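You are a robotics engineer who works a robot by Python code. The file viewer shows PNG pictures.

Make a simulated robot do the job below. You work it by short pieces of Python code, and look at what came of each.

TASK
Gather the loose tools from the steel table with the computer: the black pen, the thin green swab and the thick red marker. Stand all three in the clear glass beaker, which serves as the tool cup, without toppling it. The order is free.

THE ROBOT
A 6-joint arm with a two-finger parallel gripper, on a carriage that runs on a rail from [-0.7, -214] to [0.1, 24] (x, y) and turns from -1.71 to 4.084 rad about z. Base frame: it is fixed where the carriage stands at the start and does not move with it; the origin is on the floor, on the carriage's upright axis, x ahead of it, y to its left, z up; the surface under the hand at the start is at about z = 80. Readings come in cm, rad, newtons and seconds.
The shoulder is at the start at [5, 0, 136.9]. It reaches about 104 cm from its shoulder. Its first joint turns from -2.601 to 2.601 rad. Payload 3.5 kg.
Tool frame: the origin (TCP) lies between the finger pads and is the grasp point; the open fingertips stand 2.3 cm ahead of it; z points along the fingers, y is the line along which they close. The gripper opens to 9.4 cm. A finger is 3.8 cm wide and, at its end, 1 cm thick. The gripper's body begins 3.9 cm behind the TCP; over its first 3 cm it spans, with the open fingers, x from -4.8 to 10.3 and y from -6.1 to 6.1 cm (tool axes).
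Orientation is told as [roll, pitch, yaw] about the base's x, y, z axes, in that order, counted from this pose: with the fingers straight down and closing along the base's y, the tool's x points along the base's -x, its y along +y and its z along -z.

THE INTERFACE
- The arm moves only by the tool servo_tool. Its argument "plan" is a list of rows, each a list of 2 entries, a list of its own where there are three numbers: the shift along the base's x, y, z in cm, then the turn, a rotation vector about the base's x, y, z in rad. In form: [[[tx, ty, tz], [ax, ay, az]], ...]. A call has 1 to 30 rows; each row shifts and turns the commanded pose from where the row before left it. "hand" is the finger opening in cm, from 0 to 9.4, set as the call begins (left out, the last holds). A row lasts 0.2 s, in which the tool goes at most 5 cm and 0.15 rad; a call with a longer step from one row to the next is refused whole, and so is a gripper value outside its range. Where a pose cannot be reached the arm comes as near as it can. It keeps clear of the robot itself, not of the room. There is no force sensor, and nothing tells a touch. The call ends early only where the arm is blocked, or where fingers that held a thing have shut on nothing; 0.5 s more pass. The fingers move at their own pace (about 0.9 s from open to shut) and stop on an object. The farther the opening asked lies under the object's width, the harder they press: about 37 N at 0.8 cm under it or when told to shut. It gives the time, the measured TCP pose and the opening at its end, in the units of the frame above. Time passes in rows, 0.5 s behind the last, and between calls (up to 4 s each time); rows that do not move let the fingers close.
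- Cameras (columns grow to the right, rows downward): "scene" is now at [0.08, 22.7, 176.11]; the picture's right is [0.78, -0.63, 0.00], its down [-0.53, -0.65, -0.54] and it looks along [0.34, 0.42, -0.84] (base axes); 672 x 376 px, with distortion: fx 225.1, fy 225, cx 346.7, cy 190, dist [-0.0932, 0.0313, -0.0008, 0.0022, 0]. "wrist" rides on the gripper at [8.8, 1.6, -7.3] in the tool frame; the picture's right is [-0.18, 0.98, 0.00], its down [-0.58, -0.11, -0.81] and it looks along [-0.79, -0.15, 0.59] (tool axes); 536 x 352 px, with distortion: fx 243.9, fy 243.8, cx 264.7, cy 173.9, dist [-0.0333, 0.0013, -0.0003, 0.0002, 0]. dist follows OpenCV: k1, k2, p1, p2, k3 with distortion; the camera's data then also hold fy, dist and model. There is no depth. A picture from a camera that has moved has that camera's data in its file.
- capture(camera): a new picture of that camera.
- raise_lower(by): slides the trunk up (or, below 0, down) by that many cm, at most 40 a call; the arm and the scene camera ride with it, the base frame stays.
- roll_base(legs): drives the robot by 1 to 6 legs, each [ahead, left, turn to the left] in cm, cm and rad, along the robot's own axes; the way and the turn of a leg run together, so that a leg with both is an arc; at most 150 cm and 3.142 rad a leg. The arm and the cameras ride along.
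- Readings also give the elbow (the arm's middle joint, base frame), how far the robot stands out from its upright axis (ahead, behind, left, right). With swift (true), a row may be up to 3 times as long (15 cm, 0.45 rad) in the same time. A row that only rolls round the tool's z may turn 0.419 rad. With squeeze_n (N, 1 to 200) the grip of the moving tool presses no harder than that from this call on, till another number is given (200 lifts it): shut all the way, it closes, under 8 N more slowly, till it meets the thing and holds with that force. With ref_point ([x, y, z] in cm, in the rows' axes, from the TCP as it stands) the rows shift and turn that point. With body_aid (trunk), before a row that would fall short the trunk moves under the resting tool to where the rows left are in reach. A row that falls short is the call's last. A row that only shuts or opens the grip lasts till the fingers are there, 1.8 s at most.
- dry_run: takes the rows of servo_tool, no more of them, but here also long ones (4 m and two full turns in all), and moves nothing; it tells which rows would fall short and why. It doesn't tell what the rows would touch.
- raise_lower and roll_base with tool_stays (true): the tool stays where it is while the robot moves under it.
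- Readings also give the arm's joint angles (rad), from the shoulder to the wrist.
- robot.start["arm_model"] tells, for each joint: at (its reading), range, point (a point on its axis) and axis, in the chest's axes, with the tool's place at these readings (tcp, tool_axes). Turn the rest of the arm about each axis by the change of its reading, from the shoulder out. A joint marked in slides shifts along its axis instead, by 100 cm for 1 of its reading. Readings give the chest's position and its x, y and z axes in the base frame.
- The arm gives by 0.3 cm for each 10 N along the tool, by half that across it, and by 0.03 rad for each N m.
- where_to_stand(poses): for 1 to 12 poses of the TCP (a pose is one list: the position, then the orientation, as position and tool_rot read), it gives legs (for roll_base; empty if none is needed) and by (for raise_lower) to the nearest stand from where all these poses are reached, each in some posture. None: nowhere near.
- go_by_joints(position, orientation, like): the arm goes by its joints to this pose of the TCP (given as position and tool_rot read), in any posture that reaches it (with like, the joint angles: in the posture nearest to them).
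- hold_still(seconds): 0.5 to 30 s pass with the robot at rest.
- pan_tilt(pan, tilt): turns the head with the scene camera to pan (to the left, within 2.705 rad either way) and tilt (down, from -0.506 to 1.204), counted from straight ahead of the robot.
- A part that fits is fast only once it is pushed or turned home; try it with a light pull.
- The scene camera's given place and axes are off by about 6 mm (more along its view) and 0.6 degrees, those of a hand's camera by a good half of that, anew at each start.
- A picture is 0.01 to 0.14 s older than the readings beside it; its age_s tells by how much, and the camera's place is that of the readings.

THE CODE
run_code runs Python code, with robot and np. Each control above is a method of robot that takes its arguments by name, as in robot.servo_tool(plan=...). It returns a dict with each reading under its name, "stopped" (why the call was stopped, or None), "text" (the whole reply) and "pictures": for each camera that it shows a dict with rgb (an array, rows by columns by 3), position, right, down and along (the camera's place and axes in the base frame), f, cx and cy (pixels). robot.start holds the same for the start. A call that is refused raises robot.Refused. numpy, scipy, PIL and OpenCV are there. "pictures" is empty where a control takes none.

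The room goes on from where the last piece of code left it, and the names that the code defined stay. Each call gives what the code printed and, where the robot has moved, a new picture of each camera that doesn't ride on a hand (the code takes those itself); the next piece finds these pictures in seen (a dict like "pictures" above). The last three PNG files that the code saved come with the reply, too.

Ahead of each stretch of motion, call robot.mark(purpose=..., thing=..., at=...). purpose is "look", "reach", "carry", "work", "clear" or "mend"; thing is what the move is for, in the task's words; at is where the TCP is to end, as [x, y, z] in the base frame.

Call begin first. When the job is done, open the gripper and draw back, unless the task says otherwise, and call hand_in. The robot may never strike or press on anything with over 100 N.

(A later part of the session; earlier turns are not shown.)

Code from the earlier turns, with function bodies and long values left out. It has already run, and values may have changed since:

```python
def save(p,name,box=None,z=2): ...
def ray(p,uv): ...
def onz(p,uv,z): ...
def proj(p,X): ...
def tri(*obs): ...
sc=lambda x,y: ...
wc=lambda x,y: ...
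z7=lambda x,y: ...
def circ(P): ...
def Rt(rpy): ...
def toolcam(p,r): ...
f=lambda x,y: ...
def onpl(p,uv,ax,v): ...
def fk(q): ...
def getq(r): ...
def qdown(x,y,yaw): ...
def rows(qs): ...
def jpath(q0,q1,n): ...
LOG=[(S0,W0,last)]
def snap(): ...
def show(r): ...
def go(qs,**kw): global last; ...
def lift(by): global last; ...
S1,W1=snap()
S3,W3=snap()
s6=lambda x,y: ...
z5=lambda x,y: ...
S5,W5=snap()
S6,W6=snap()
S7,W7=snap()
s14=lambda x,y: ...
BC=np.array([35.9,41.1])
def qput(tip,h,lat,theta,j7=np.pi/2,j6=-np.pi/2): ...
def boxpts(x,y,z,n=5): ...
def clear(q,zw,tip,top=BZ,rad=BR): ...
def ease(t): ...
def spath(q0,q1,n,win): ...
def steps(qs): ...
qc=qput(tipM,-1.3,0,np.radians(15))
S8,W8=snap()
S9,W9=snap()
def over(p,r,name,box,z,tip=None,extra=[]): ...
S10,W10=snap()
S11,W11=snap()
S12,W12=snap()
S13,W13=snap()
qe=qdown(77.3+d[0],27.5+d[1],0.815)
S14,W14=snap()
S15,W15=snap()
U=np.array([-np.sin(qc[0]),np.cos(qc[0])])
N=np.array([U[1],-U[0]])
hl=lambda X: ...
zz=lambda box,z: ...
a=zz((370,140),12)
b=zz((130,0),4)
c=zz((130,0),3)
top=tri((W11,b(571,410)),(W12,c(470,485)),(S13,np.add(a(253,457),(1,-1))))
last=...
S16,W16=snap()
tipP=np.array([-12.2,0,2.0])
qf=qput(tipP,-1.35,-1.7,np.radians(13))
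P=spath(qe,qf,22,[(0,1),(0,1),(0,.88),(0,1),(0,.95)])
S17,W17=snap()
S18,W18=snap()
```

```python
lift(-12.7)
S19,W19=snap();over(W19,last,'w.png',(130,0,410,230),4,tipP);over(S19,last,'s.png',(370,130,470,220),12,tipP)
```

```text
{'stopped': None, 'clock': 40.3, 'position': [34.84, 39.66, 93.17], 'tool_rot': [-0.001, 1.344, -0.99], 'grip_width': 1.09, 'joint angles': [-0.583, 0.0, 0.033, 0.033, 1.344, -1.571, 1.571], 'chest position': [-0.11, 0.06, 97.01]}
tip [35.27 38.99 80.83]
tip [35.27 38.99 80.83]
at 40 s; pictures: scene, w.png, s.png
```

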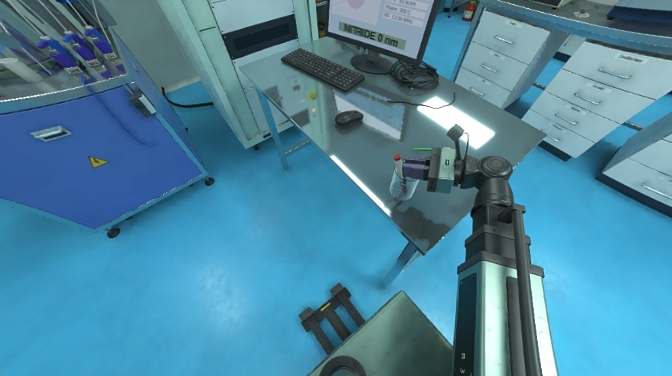

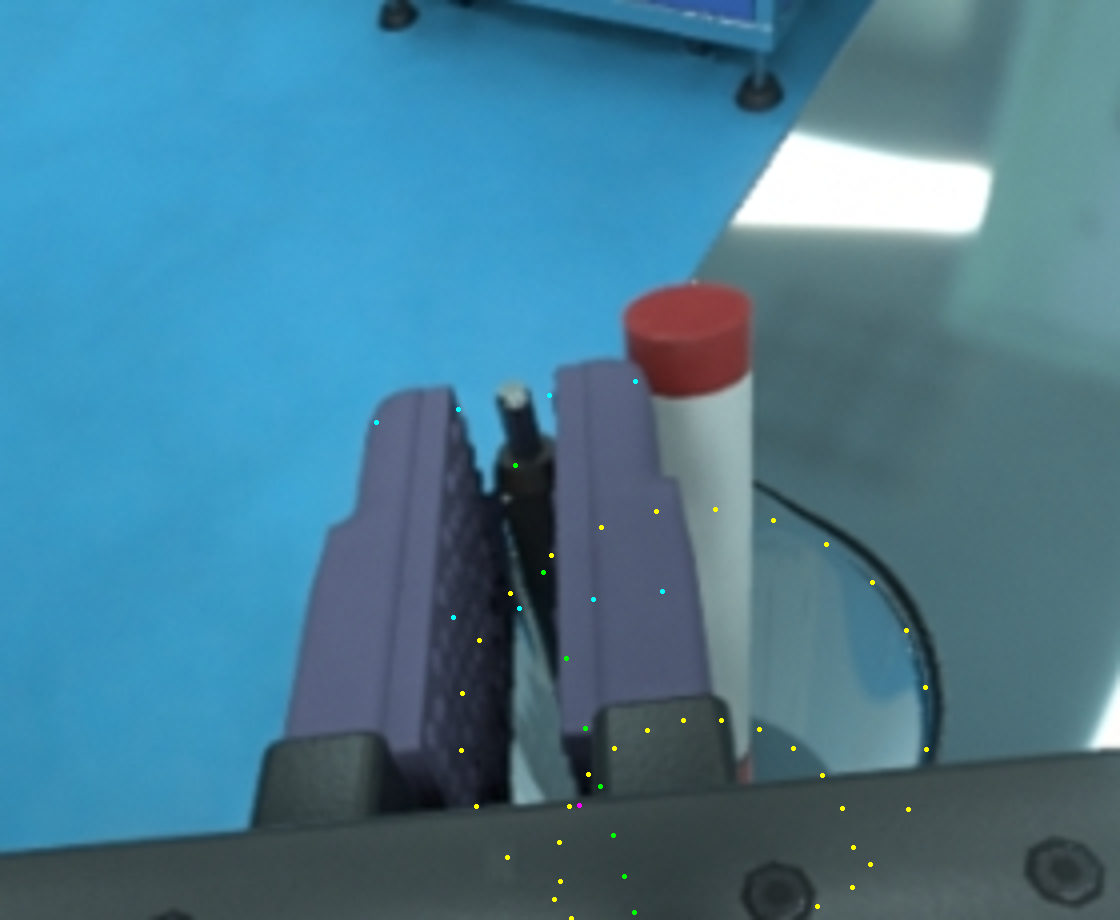

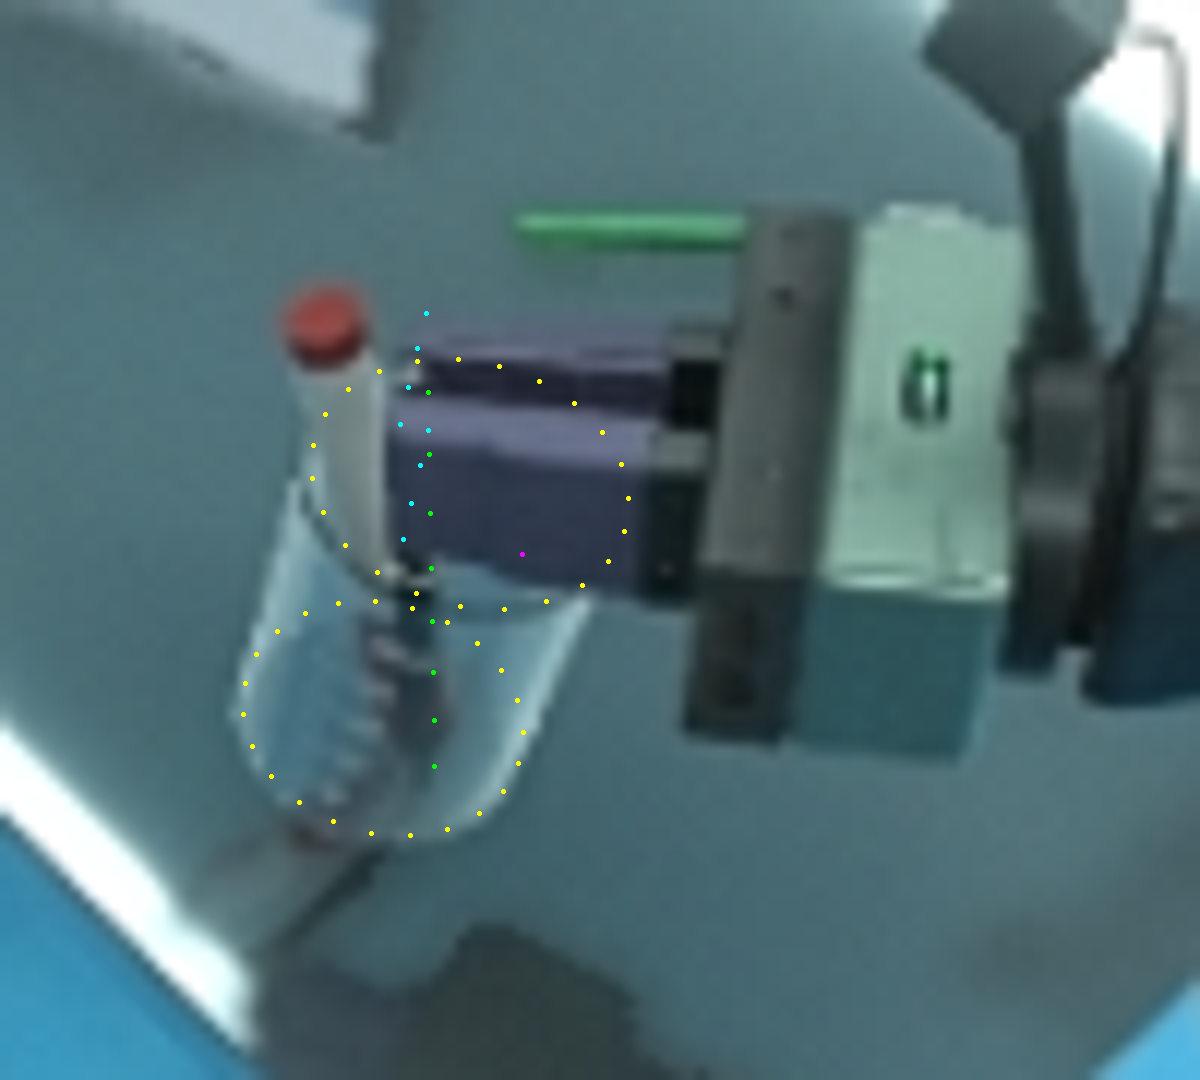

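```python
robot.mark(purpose='clear',thing='black pen',at=[34.85,39.7,103.2])
last=robot.servo_tool(plan=[[[0,0,0],[0,0,0]]],hand=3.2);show(last)
S20,W20=snap();over(W20,last,'w.png',(130,0,410,230),4);over(S20,last,'s.png',(370,130,470,220),12)
save(W9,'w9.png',(430,250,520,352),10)
```

```text
{'stopped': None, 'clock': 41.1, 'position': [34.83, 39.66, 93.17], 'tool_rot': [-0.001, 1.344, -0.99], 'grip_width': 3.17, 'joint angles': [-0.583, 0.0, 0.033, 0.033, 1.344, -1.571, 1.571], 'chest position': [-0.11, 0.06, 97.01]}
at 41 s; pictures: scene, w.png, s.png, w9.png
```

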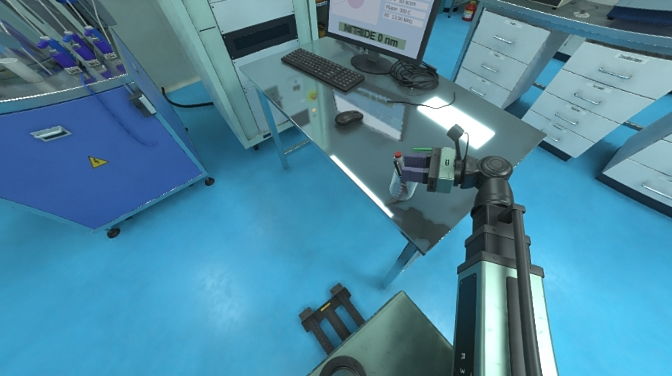

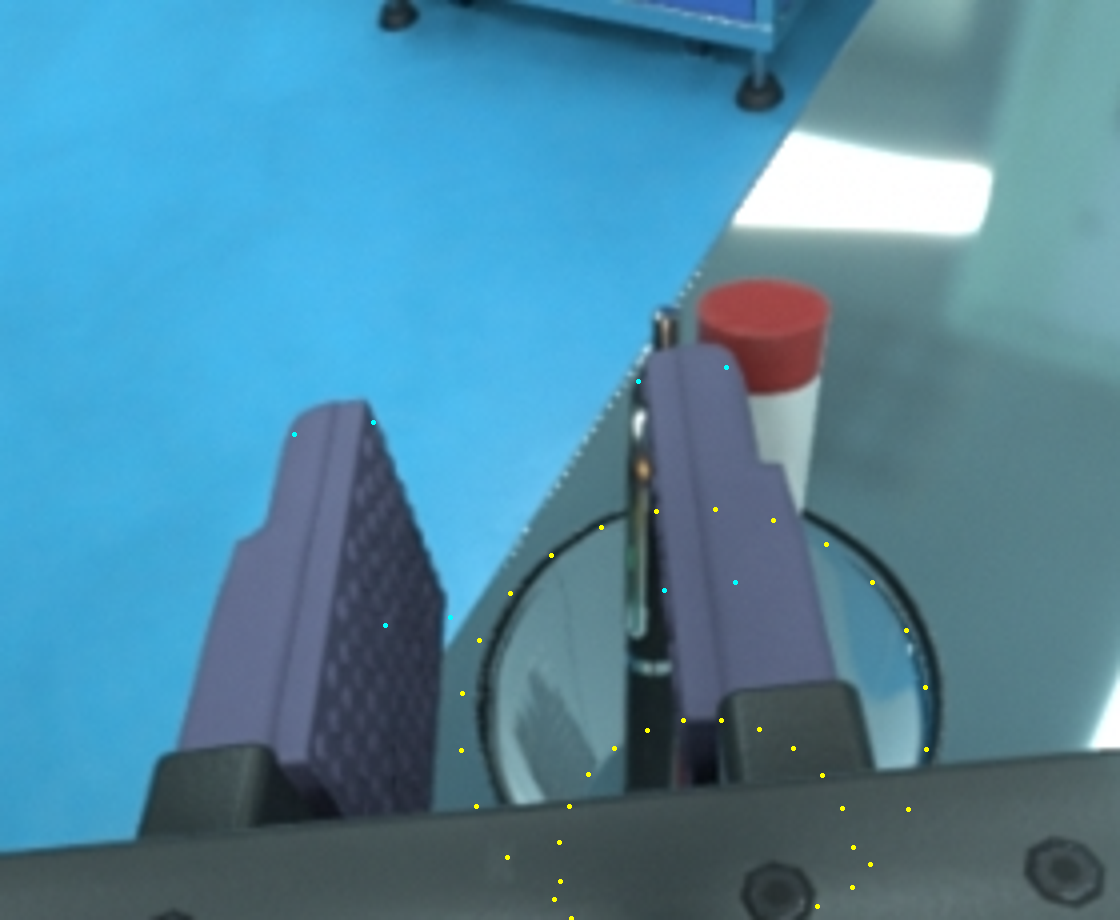

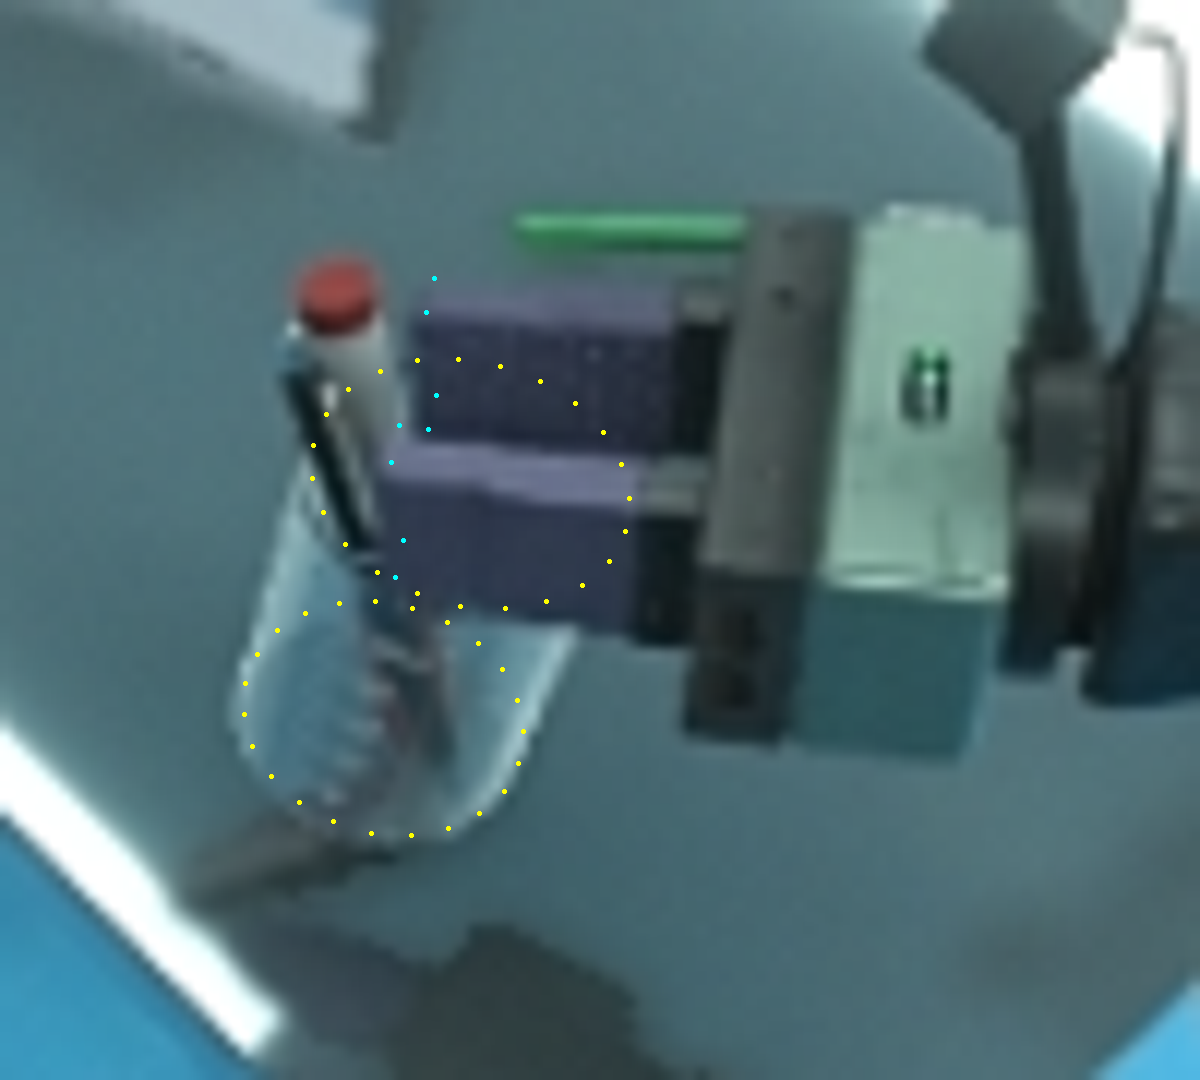

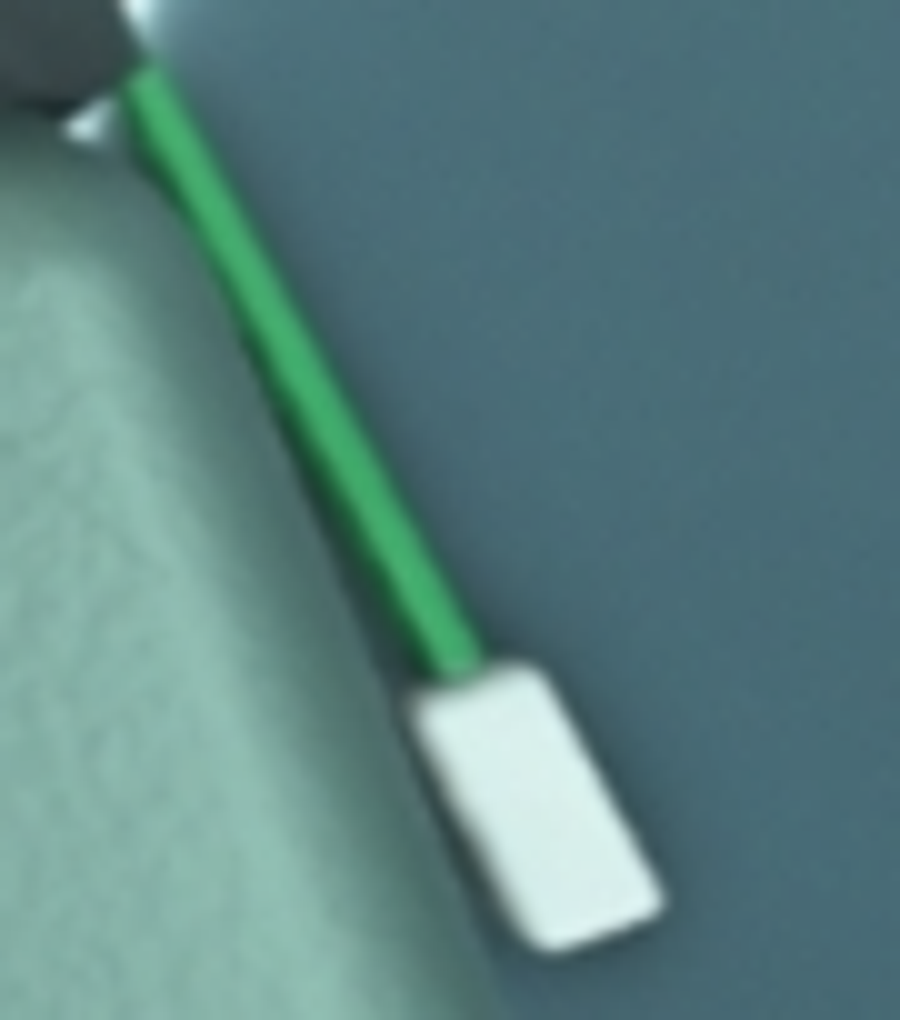

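```python
g=zz((430,250),10)
C=np.array([onz(W9,g(*p),80.3) for p in [(410,697),(533,657),(668,910),(540,958)]]);print(C,np.linalg.norm(C-np.roll(C,1,0),axis=1))
print(onz(W9,g(140,72),80.3),np.linalg.norm(onz(W9,g(335,470),80.3)-onz(W9,g(385,450),80.3)))
print('end',onz(W6,wc(618,428),80.3),onz(W5,wc(624,346),80.3),onz(W8,c(367,232),80.3))
print('shaft',onz(W5,wc(593,503),80.3),np.linalg.norm(onz(W5,wc(606,390),80.3)-onz(W5,wc(625,390),80.3)))
print('scene',onz(S13,np.add(a(440,312),(.8,-1)),80.3),onz(S13,np.add(a(875,322),(.8,-1)),80.3))
print('W1',onz(W1,wc(589,46),80.3),onz(W1,wc(531,199),80.3))
im=W6['rgb'][150:210,225:275].astype(float);save({'rgb':np.clip(im*1.6,0,255)},'w.png',z=16)
im=W5['rgb'][120:180,225:275].astype(float);save({'rgb':np.clip(im*1.6,0,255)},'w5.png',z=16)
pts=[b(*p) for p in [(625,513),(550,555),(495,635),(480,700),(500,795),(805,512),(880,565),(925,635),(938,705),(932,760)]]
for z in (89,89.5,90): cc,r=circ([onz(W20,p,z) for p in pts]);print(z,hl(np.r_[cc,z]),r)
```

```text
[[58.84 43.31 80.3 ]
 [59.86 44.46 80.3 ]
 [61.93 42.63 80.3 ]
 [60.93 41.41 80.3 ]] [2.82 1.53 2.76 1.58]
[53.77 48.65 80.3 ] 0.6626877368092243
end [51.27 50.38 80.3 ] [51.18 50.41 80.3 ] [51.35 50.31 80.3 ]
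shaft [58.2  44.47 80.3 ] 0.5998600211525174
scene [51.1  50.27 80.3 ] [61.66 41.4  80.3 ]
W1 [51.3  50.35 80.3 ] [61.47 41.72 80.3 ]
89 [ 0.47  0.28 89.  ] 3.560755469990188
89.5 [ 0.25  0.27 89.5 ] 3.4360791580151977
90 [ 0.04  0.26 90.  ] 3.3114028460399747
at 41 s; pictures: w.png, w5.png
```

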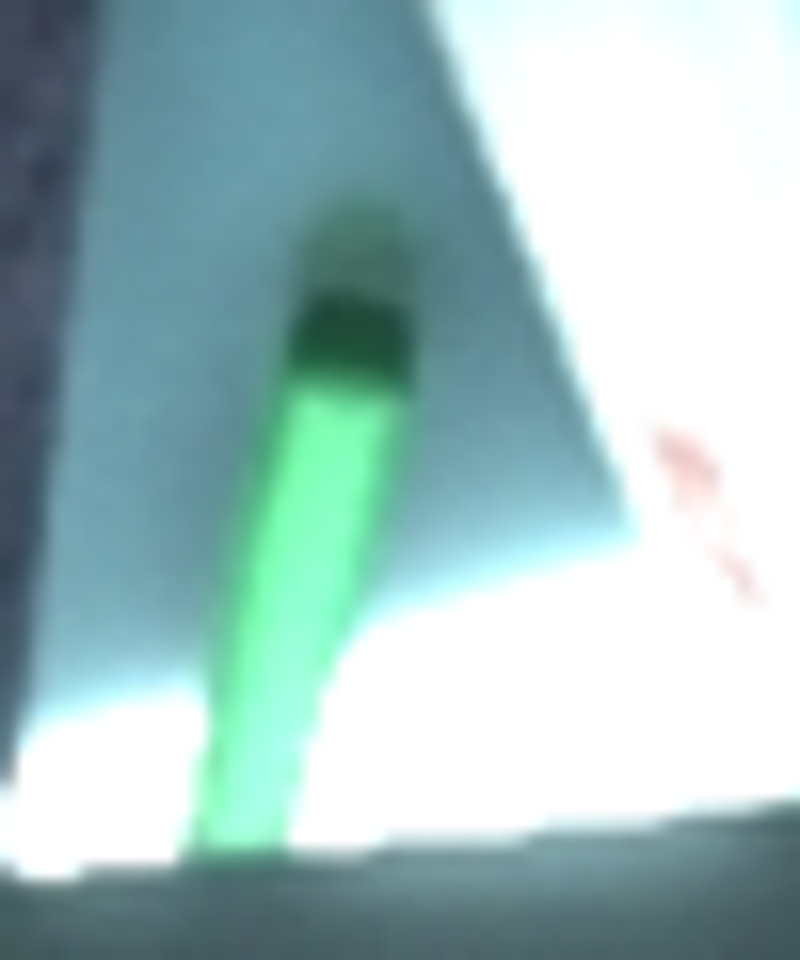

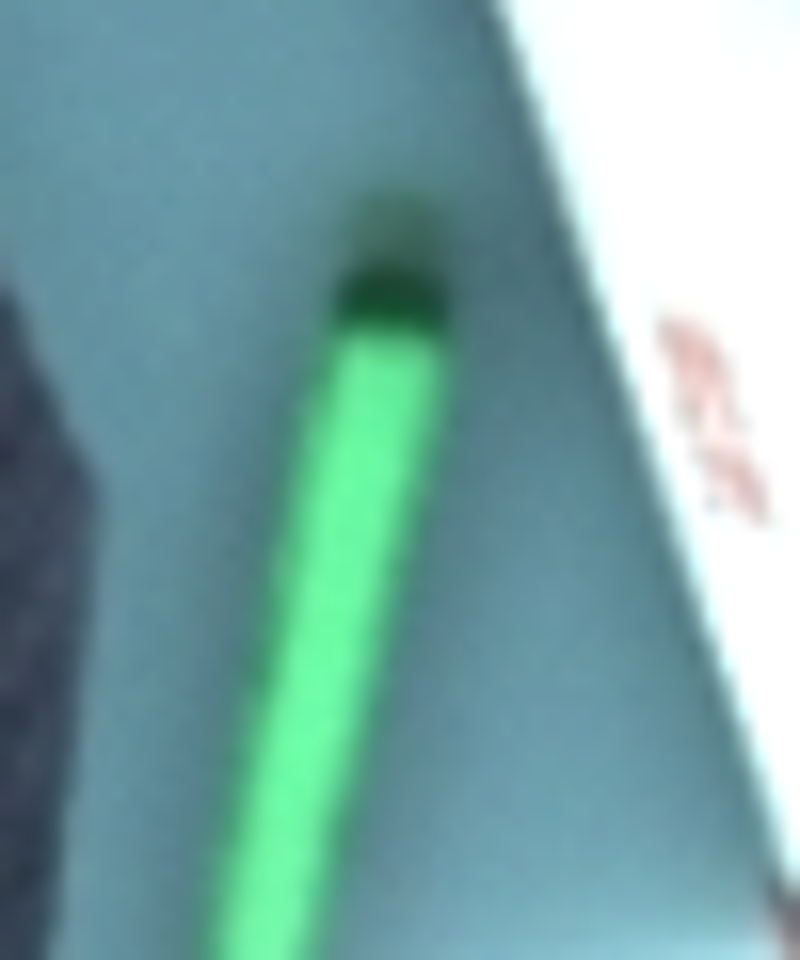

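```python
qg=qdown(60.2,42.75,2.44)
def ease(t,a=.18):
    t=np.clip(t,0,1);v=1/(1-a);return np.where(t<a,v*t*t/(2*a),np.where(t>1-a,1-v*(1-t)**2/(2*a),v*(t-a/2)))
ease0=ease;ease=lambda t:ease0(t,.13)
P=spath(qf,qg,29,[(0,1)]*5)
cl=np.min([clear(q,106,np.array([0,0,1.]),top=94,rad=3.5)[0] for q in P],0);dr=robot.dry_run(plan=rows(P))['text']
print(qg,cl,steps(P),dr);assert steps(P)[1]<.15 and 'every row' in dr and cl.min()>1
lift(9)
S21,W21=snap()
robot.mark(purpose='reach',thing='thin green swab',at=[60.2,42.75,82.5])
go(P)
S22,W22=snap();save(W22,'w.png',z=2.5);over(S22,last,'s.png',(370,140,460,230),12);print(S22['position'][2]-39.26)
```

```text
[ 0.66 69.82  0.   -1.57 -1.78] [1.69 0.   3.29] (np.float64(1.2311242917445735), np.float64(0.1459006355910673)) every row is in reach
Traceback (most recent call last):
  File "code29", line 7, in <module>
    print(qg,cl,steps(P),dr);assert steps(P)[1]<.15 and 'every row' in dr and cl.min()>1
                                    ^^^^^^^^^^^^^^^^^^^^^^^^^^^^^^^^^^^^^^^^^^^^^^^^^^^^
AssertionError
at 41 s; pictures: scene
```

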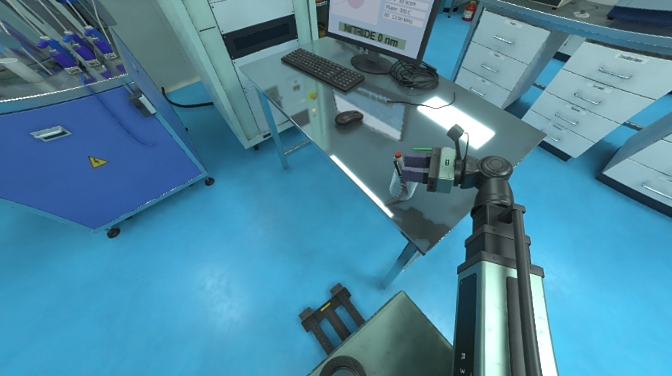

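```python
P=spath(qf,qg,29,[(.2,1),(0,.6),(0,1),(0,1),(0,1)])
cl=np.min([clear(q,106,np.array([0,0,1.]),top=94,rad=3.5)[0] for q in P],0);dr=robot.dry_run(plan=rows(P))['text']
print(qg,cl,steps(P),dr);assert steps(P)[1]<.15 and 'every row' in dr and cl.min()>1
lift(9)
S21,W21=snap()
robot.mark(purpose='reach',thing='thin green swab',at=[60.2,42.75,82.5])
go(P)
S22,W22=snap();save(W22,'w.png',z=2.5);over(S22,last,'s.png',(370,140,460,230),12);print(S22['position'][2]-39.26)
```

```text
[ 0.66 69.82  0.   -1.57 -1.78] [4.74 1.52 3.85] (np.float64(1.7798577721515778), np.float64(0.1465980515928028)) every row is in reach
{'stopped': None, 'clock': 42.7, 'position': [34.92, 39.73, 102.09], 'tool_rot': [-0.001, 1.344, -0.99], 'grip_width': 3.17, 'joint angles': [-0.583, 0.0, 0.033, 0.033, 1.344, -1.571, 1.571], 'chest position': [0.01, -0.01, 106.01]}
{'stopped': None, 'clock': 48.7, 'position': [60.26, 42.83, 88.91], 'tool_rot': [-0.001, -0.002, 2.438], 'grip_width': 3.17, 'joint angles': [-0.658, 0.0, 0.15, 0.15, 0.002, -1.569, -1.78], 'chest position': [0.01, -0.01, 105.99]}
105.97
at 49 s; pictures: scene, w.png, s.png
```

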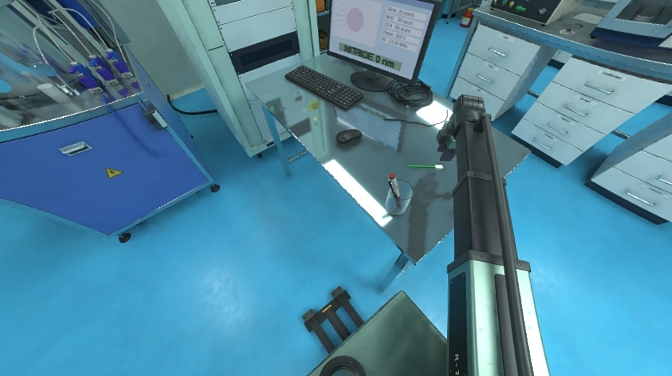

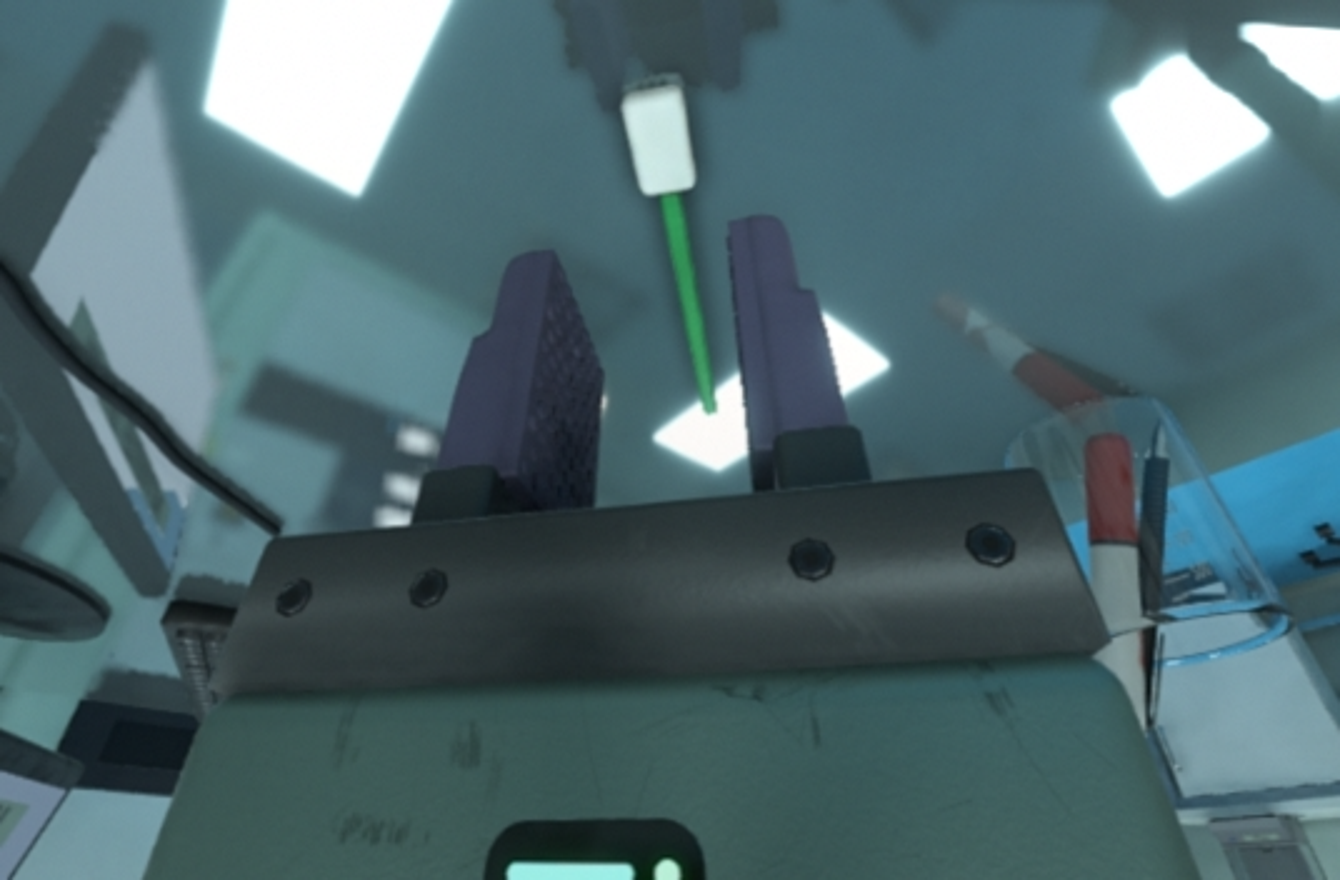

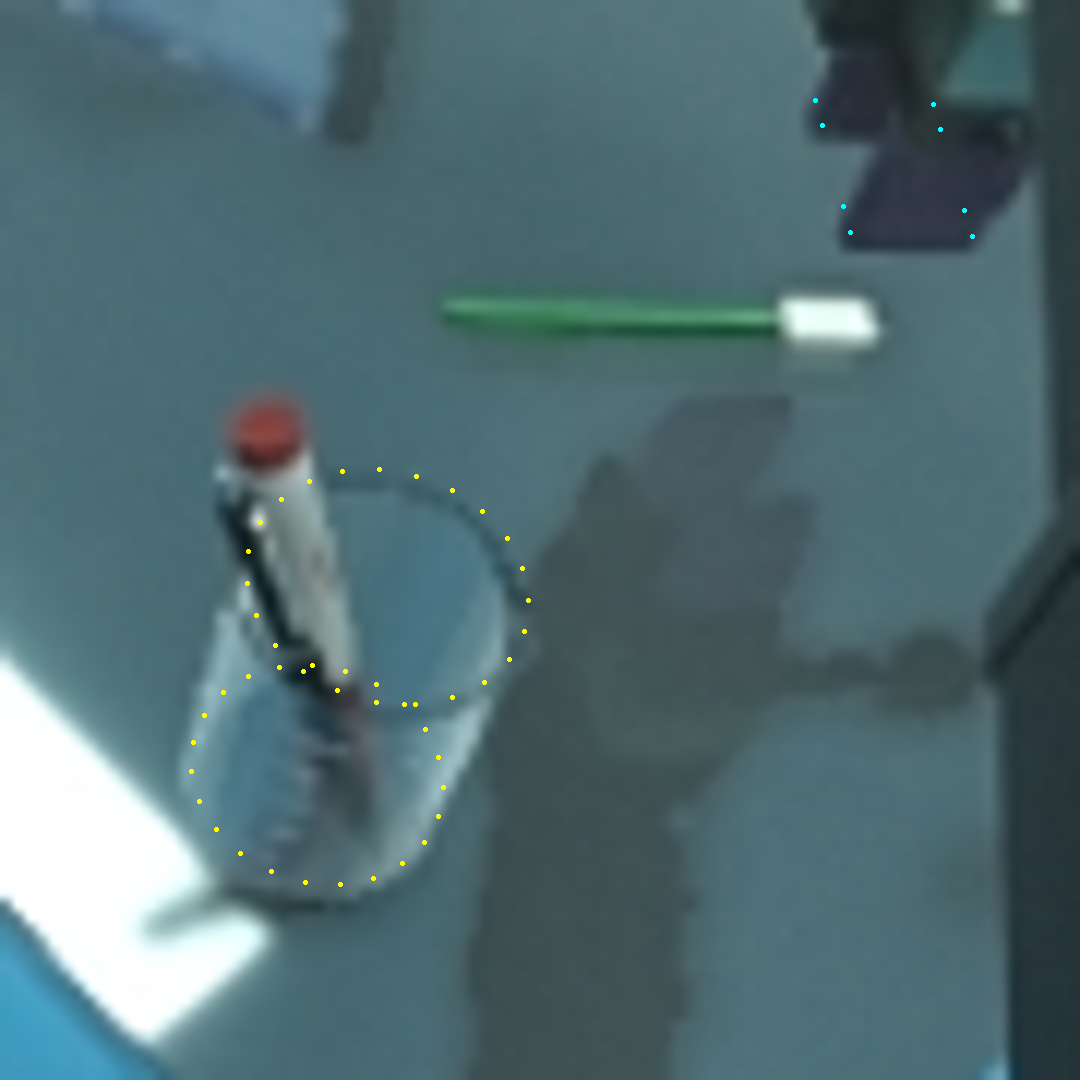

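```python
R=Rt(last['tool_rot']);t=np.array(last['position'])
for n,uv in dict(end=(651,91),neck=(670,192),tip=(711,412)).items():
    X=onz(W22,wc(*uv),80.45);print(n,X,R.T@(X-t))
lift(-6.25)
S23,W23=snap();save(W23,'w.png',z=2.5);print(S23['position'][2]-39.26,W23['position'])
save(W22,'w0.png',(390,140,536,300),7)
```

```text
end [61.7  41.48 80.45] [1.99 0.11 8.46]
neck [59.58 43.3  80.45] [-0.8   0.09  8.46]
tip [51.93 49.88 80.45] [-10.9    0.03   8.48]
{'stopped': None, 'clock': 49.7, 'position': [60.39, 42.78, 82.35], 'tool_rot': [-0.001, -0.002, 2.436], 'grip_width': 3.17, 'joint angles': [-0.658, 0.0, 0.15, 0.15, 0.002, -1.569, -1.778], 'chest position': [0.02, 0.03, 99.6]}
99.57000000000002 [66.06 35.85 89.72]
at 50 s; pictures: scene, w.png, w0.png
```

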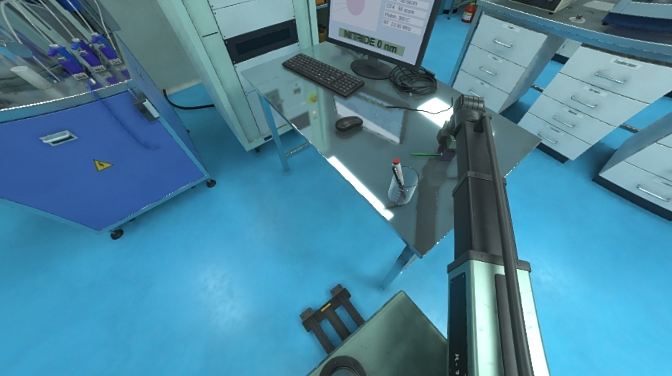

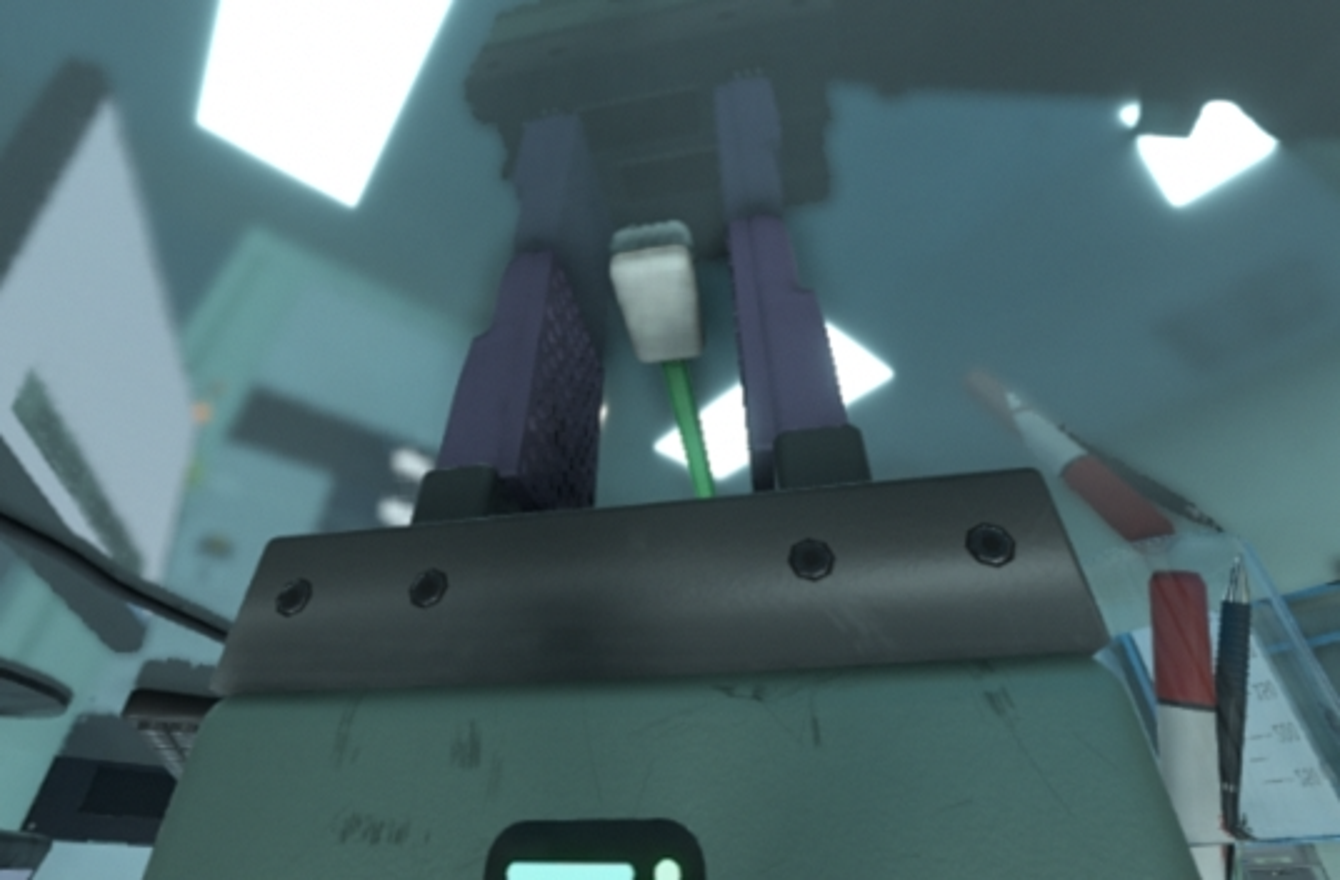

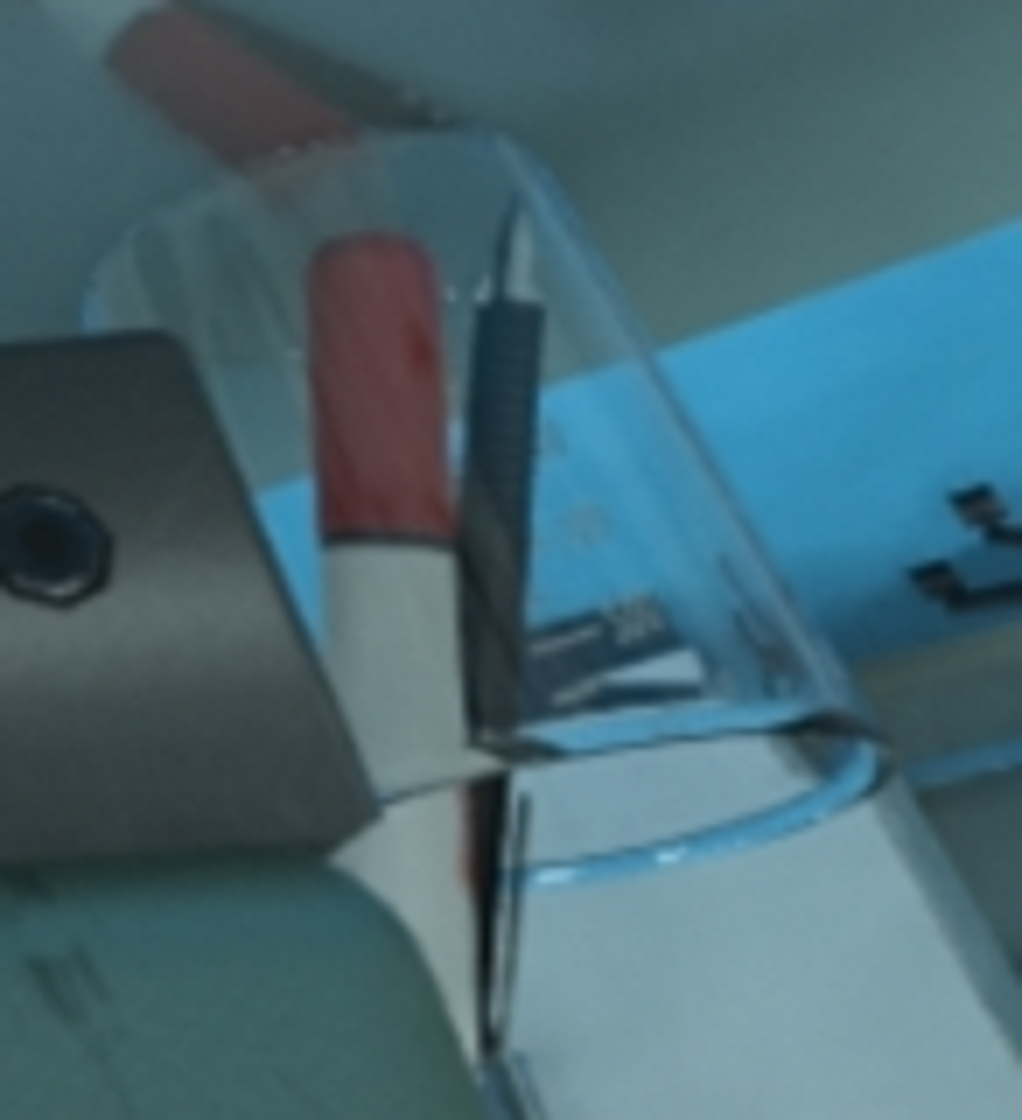

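```python
ims=[]
for W in (W3,W15,W14,W23,W16,W6):
    im=W['rgb'][10:115,235:345].astype(float);m=im[10:50,5:40].mean();ims.append(np.clip((im-m)*6+100,0,255))
save({'rgb':np.vstack([np.hstack(ims[:3]),np.hstack(ims[3:])])},'c.png',z=4.5)
from scipy.ndimage import map_coordinates,gaussian_filter1d
for n,W in dict(W3=W3,W15=W15,W14=W14,W23=W23,W16=W16,W6=W6,W7=W7).items():
    G=W['rgb'].astype(float).mean(2);ys=np.arange(30,75,.25);xs=np.arange(252,265)
    pr=np.array([map_coordinates(G,[y-.17*(xs-258),xs],order=1).mean() for y in ys]);d=gaussian_filter1d(pr,4,order=1)
    print(n,ys[:70][np.argmin(d[:70])],ys[100:][np.argmin(d[100:])])
k=zz((390,140),7)
print('marker foot',hl(onz(W22,k(372,250),80.6)),'pen tip',hl(onz(W22,k(524,195),80.3)))
print(hl(tri((W22,k(372,252)),(S13,np.add(a(345,780),(.5,-1))))[0]),hl(tri((W22,k(512,298)),(S22,np.add(a(362,808),(.5,-1))))[0]))
print('marker top',hl(tri((W20,b(764,307)),(S22,np.add(a(266,430),(.5,-1))))[0]))
over(W22,LOG[-2][2],'w0.png',(390,140,536,300),7)
```

```text
W3 40.25 65.75
W15 40.25 65.75
W14 39.25 64.75
W23 39.0 64.75
W16 37.5 62.75
W6 37.5 62.75
W7 37.5 62.75
marker foot [-1.59  0.54 80.6 ] pen tip [-2.76 -1.31 80.3 ]
[-0.98  0.12 80.29] [-1.47 -1.36 81.46]
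marker top [ 3.85  1.58 93.12]
at 50 s; pictures: c.png, w0.png
```

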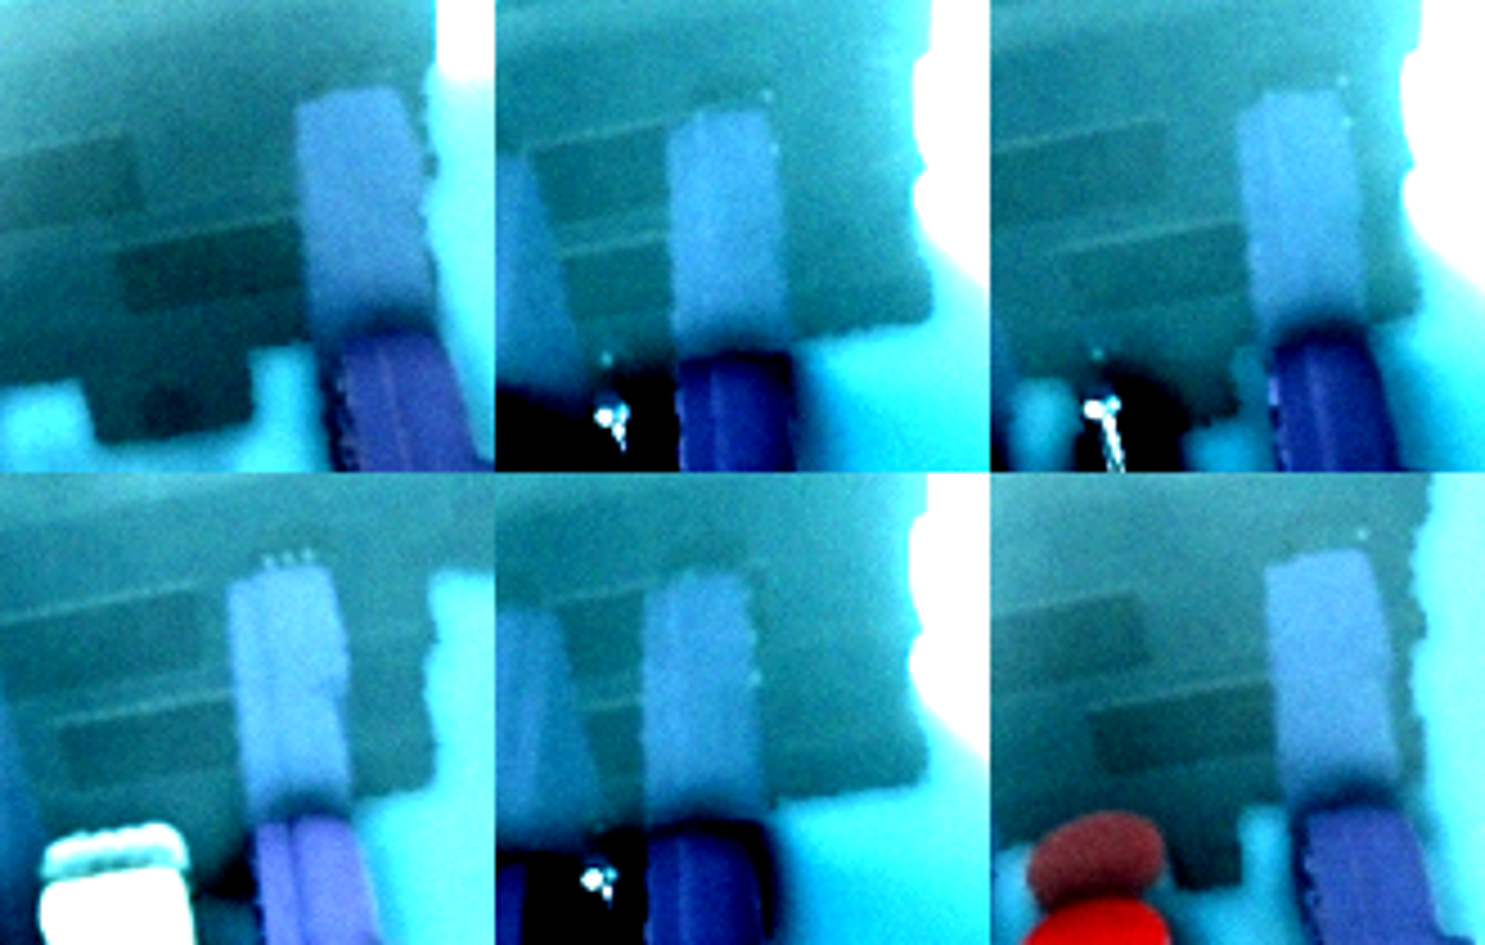

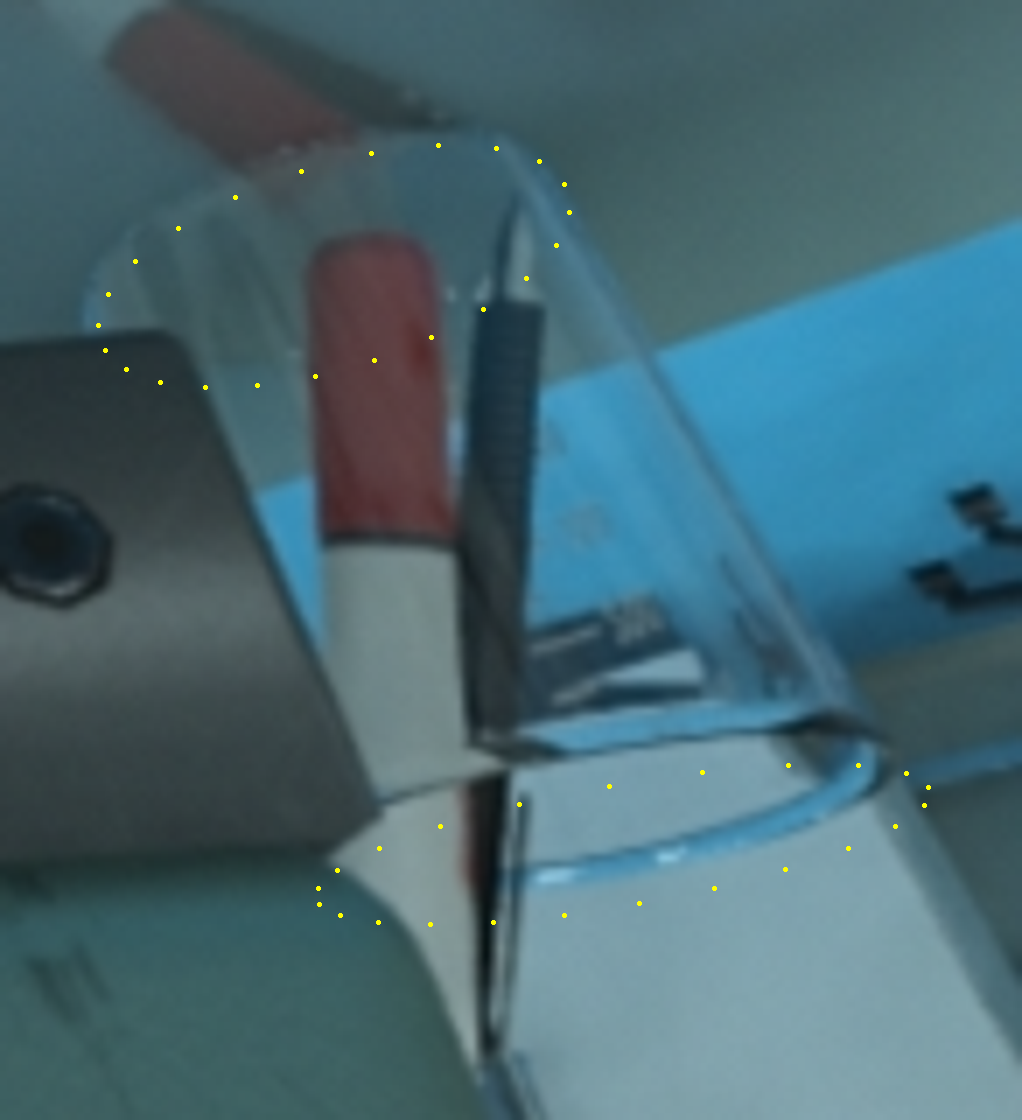

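```python
tipS=np.array([-11.4,0,2.15]);qh=qput(tipS,-1.3,1.9,np.radians(11))
P=spath(qg,qh,29,[(0,.8),(.35,1),(0,1),(0,1),(0,1)])
cl=np.min([clear(q,108.6,tipS)[0] for q in P],0);dr=robot.dry_run(plan=rows(P))['text']
print(qh,cl,steps(P),dr);print(np.array([hl(clear(q,108.6,tipS)[1]) for q in P[10:]]))
last=robot.servo_tool(plan=[[[0,0,0],[0,0,0]]],hand=0,squeeze_n=10);show(last)
S24,W24=snap();over(W24,last,'w.png',(130,0,410,230),4,tipS)
```

```text
[ 0.57 50.02  1.38 -1.57  1.57] [3.81 8.96 9.46] (np.float64(1.5298755993764663), np.float64(0.14786489555945295)) every row is in reach
[[-0.12 29.49 94.28]
 [-0.79 30.29 94.54]
 [-1.53 30.43 94.67]
 [-2.32 29.93 94.66]
 [-3.1  29.14 94.53]
 [-3.83 28.14 94.3 ]
 [-4.49 26.95 93.98]
 [-5.05 25.55 93.6 ]
 [-5.48 23.95 93.19]
 [-5.76 22.17 92.77]
 [-5.88 20.21 92.4 ]
 [-5.8  18.09 92.1 ]
 [-5.47 15.82 91.91]
 [-4.9  13.41 91.86]
 [-4.16 10.88 91.98]
 [-3.32  8.29 92.3 ]
 [-2.5   5.75 92.79]
 [-1.88  3.62 93.26]
 [-1.5   2.29 93.6 ]
 [-1.37  1.85 93.72]]
{'stopped': None, 'clock': 51.5, 'position': [60.3, 42.78, 82.49], 'tool_rot': [-0.001, -0.002, 2.436], 'grip_width': 1.57, 'joint angles': [-0.658, 0.0, 0.15, 0.15, 0.002, -1.569, -1.778], 'chest position': [0.14, 0.08, 99.67]}
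tip [51.62 50.18 80.36]
at 52 s; pictures: scene, w.png
```

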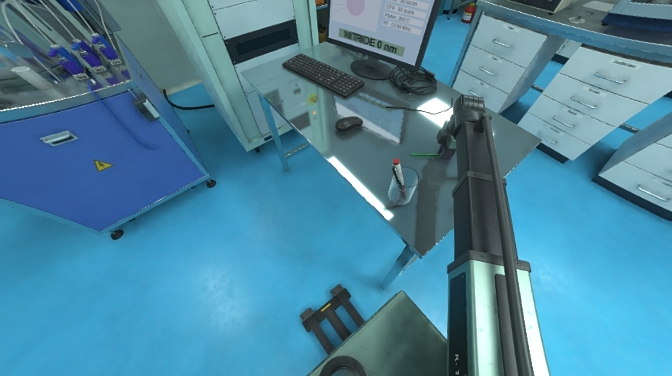

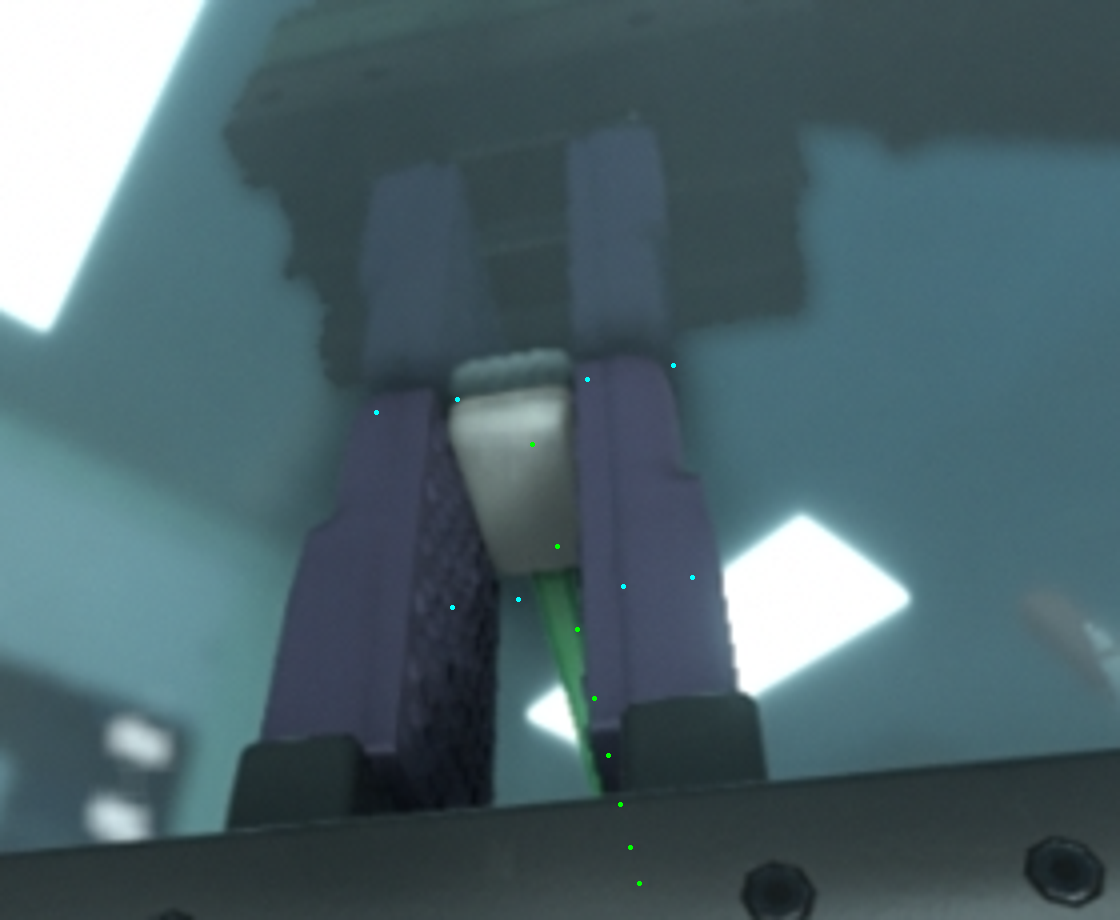

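```python
robot.mark(purpose='carry',thing='thin green swab',at=[*fk(qh)[0][:2],92.5])
lift(9)
S25,W25=snap();save(W25,'w0.png',(130,0,410,230),3)
assert last['grip_width']>1.2 and last['stopped'] is None
go(P)
S26,W26=snap();over(W26,last,'w.png',(130,0,410,230),3,tipS);over(S26,last,'s.png',(370,140,460,230),12,tipS)
print(hl(np.array(last['position'])+Rt(last['tool_rot'])@tipS))
```

```text
{'stopped': None, 'clock': 53.1, 'position': [60.28, 42.79, 91.47], 'tool_rot': [-0.001, 0.0, 2.436], 'grip_width': 1.57, 'joint angles': [-0.658, 0.0, 0.15, 0.15, 0.002, -1.569, -1.778], 'chest position': [-0.05, -0.03, 108.69]}
{'stopped': None, 'clock': 59.1, 'position': [38.36, 41.21, 105.37], 'tool_rot': [0.015, 1.378, -0.989], 'grip_width': 1.57, 'joint angles': [-0.565, 0.0, 0.051, 0.051, 1.379, -1.573, 1.567], 'chest position': [-0.05, -0.03, 108.68]}
tip [38.43 41.17 93.77]
tip [38.43 41.17 93.77]
[-1.39  2.12 93.77]
at 59 s; pictures: scene, w0.png, w.png, s.png
```

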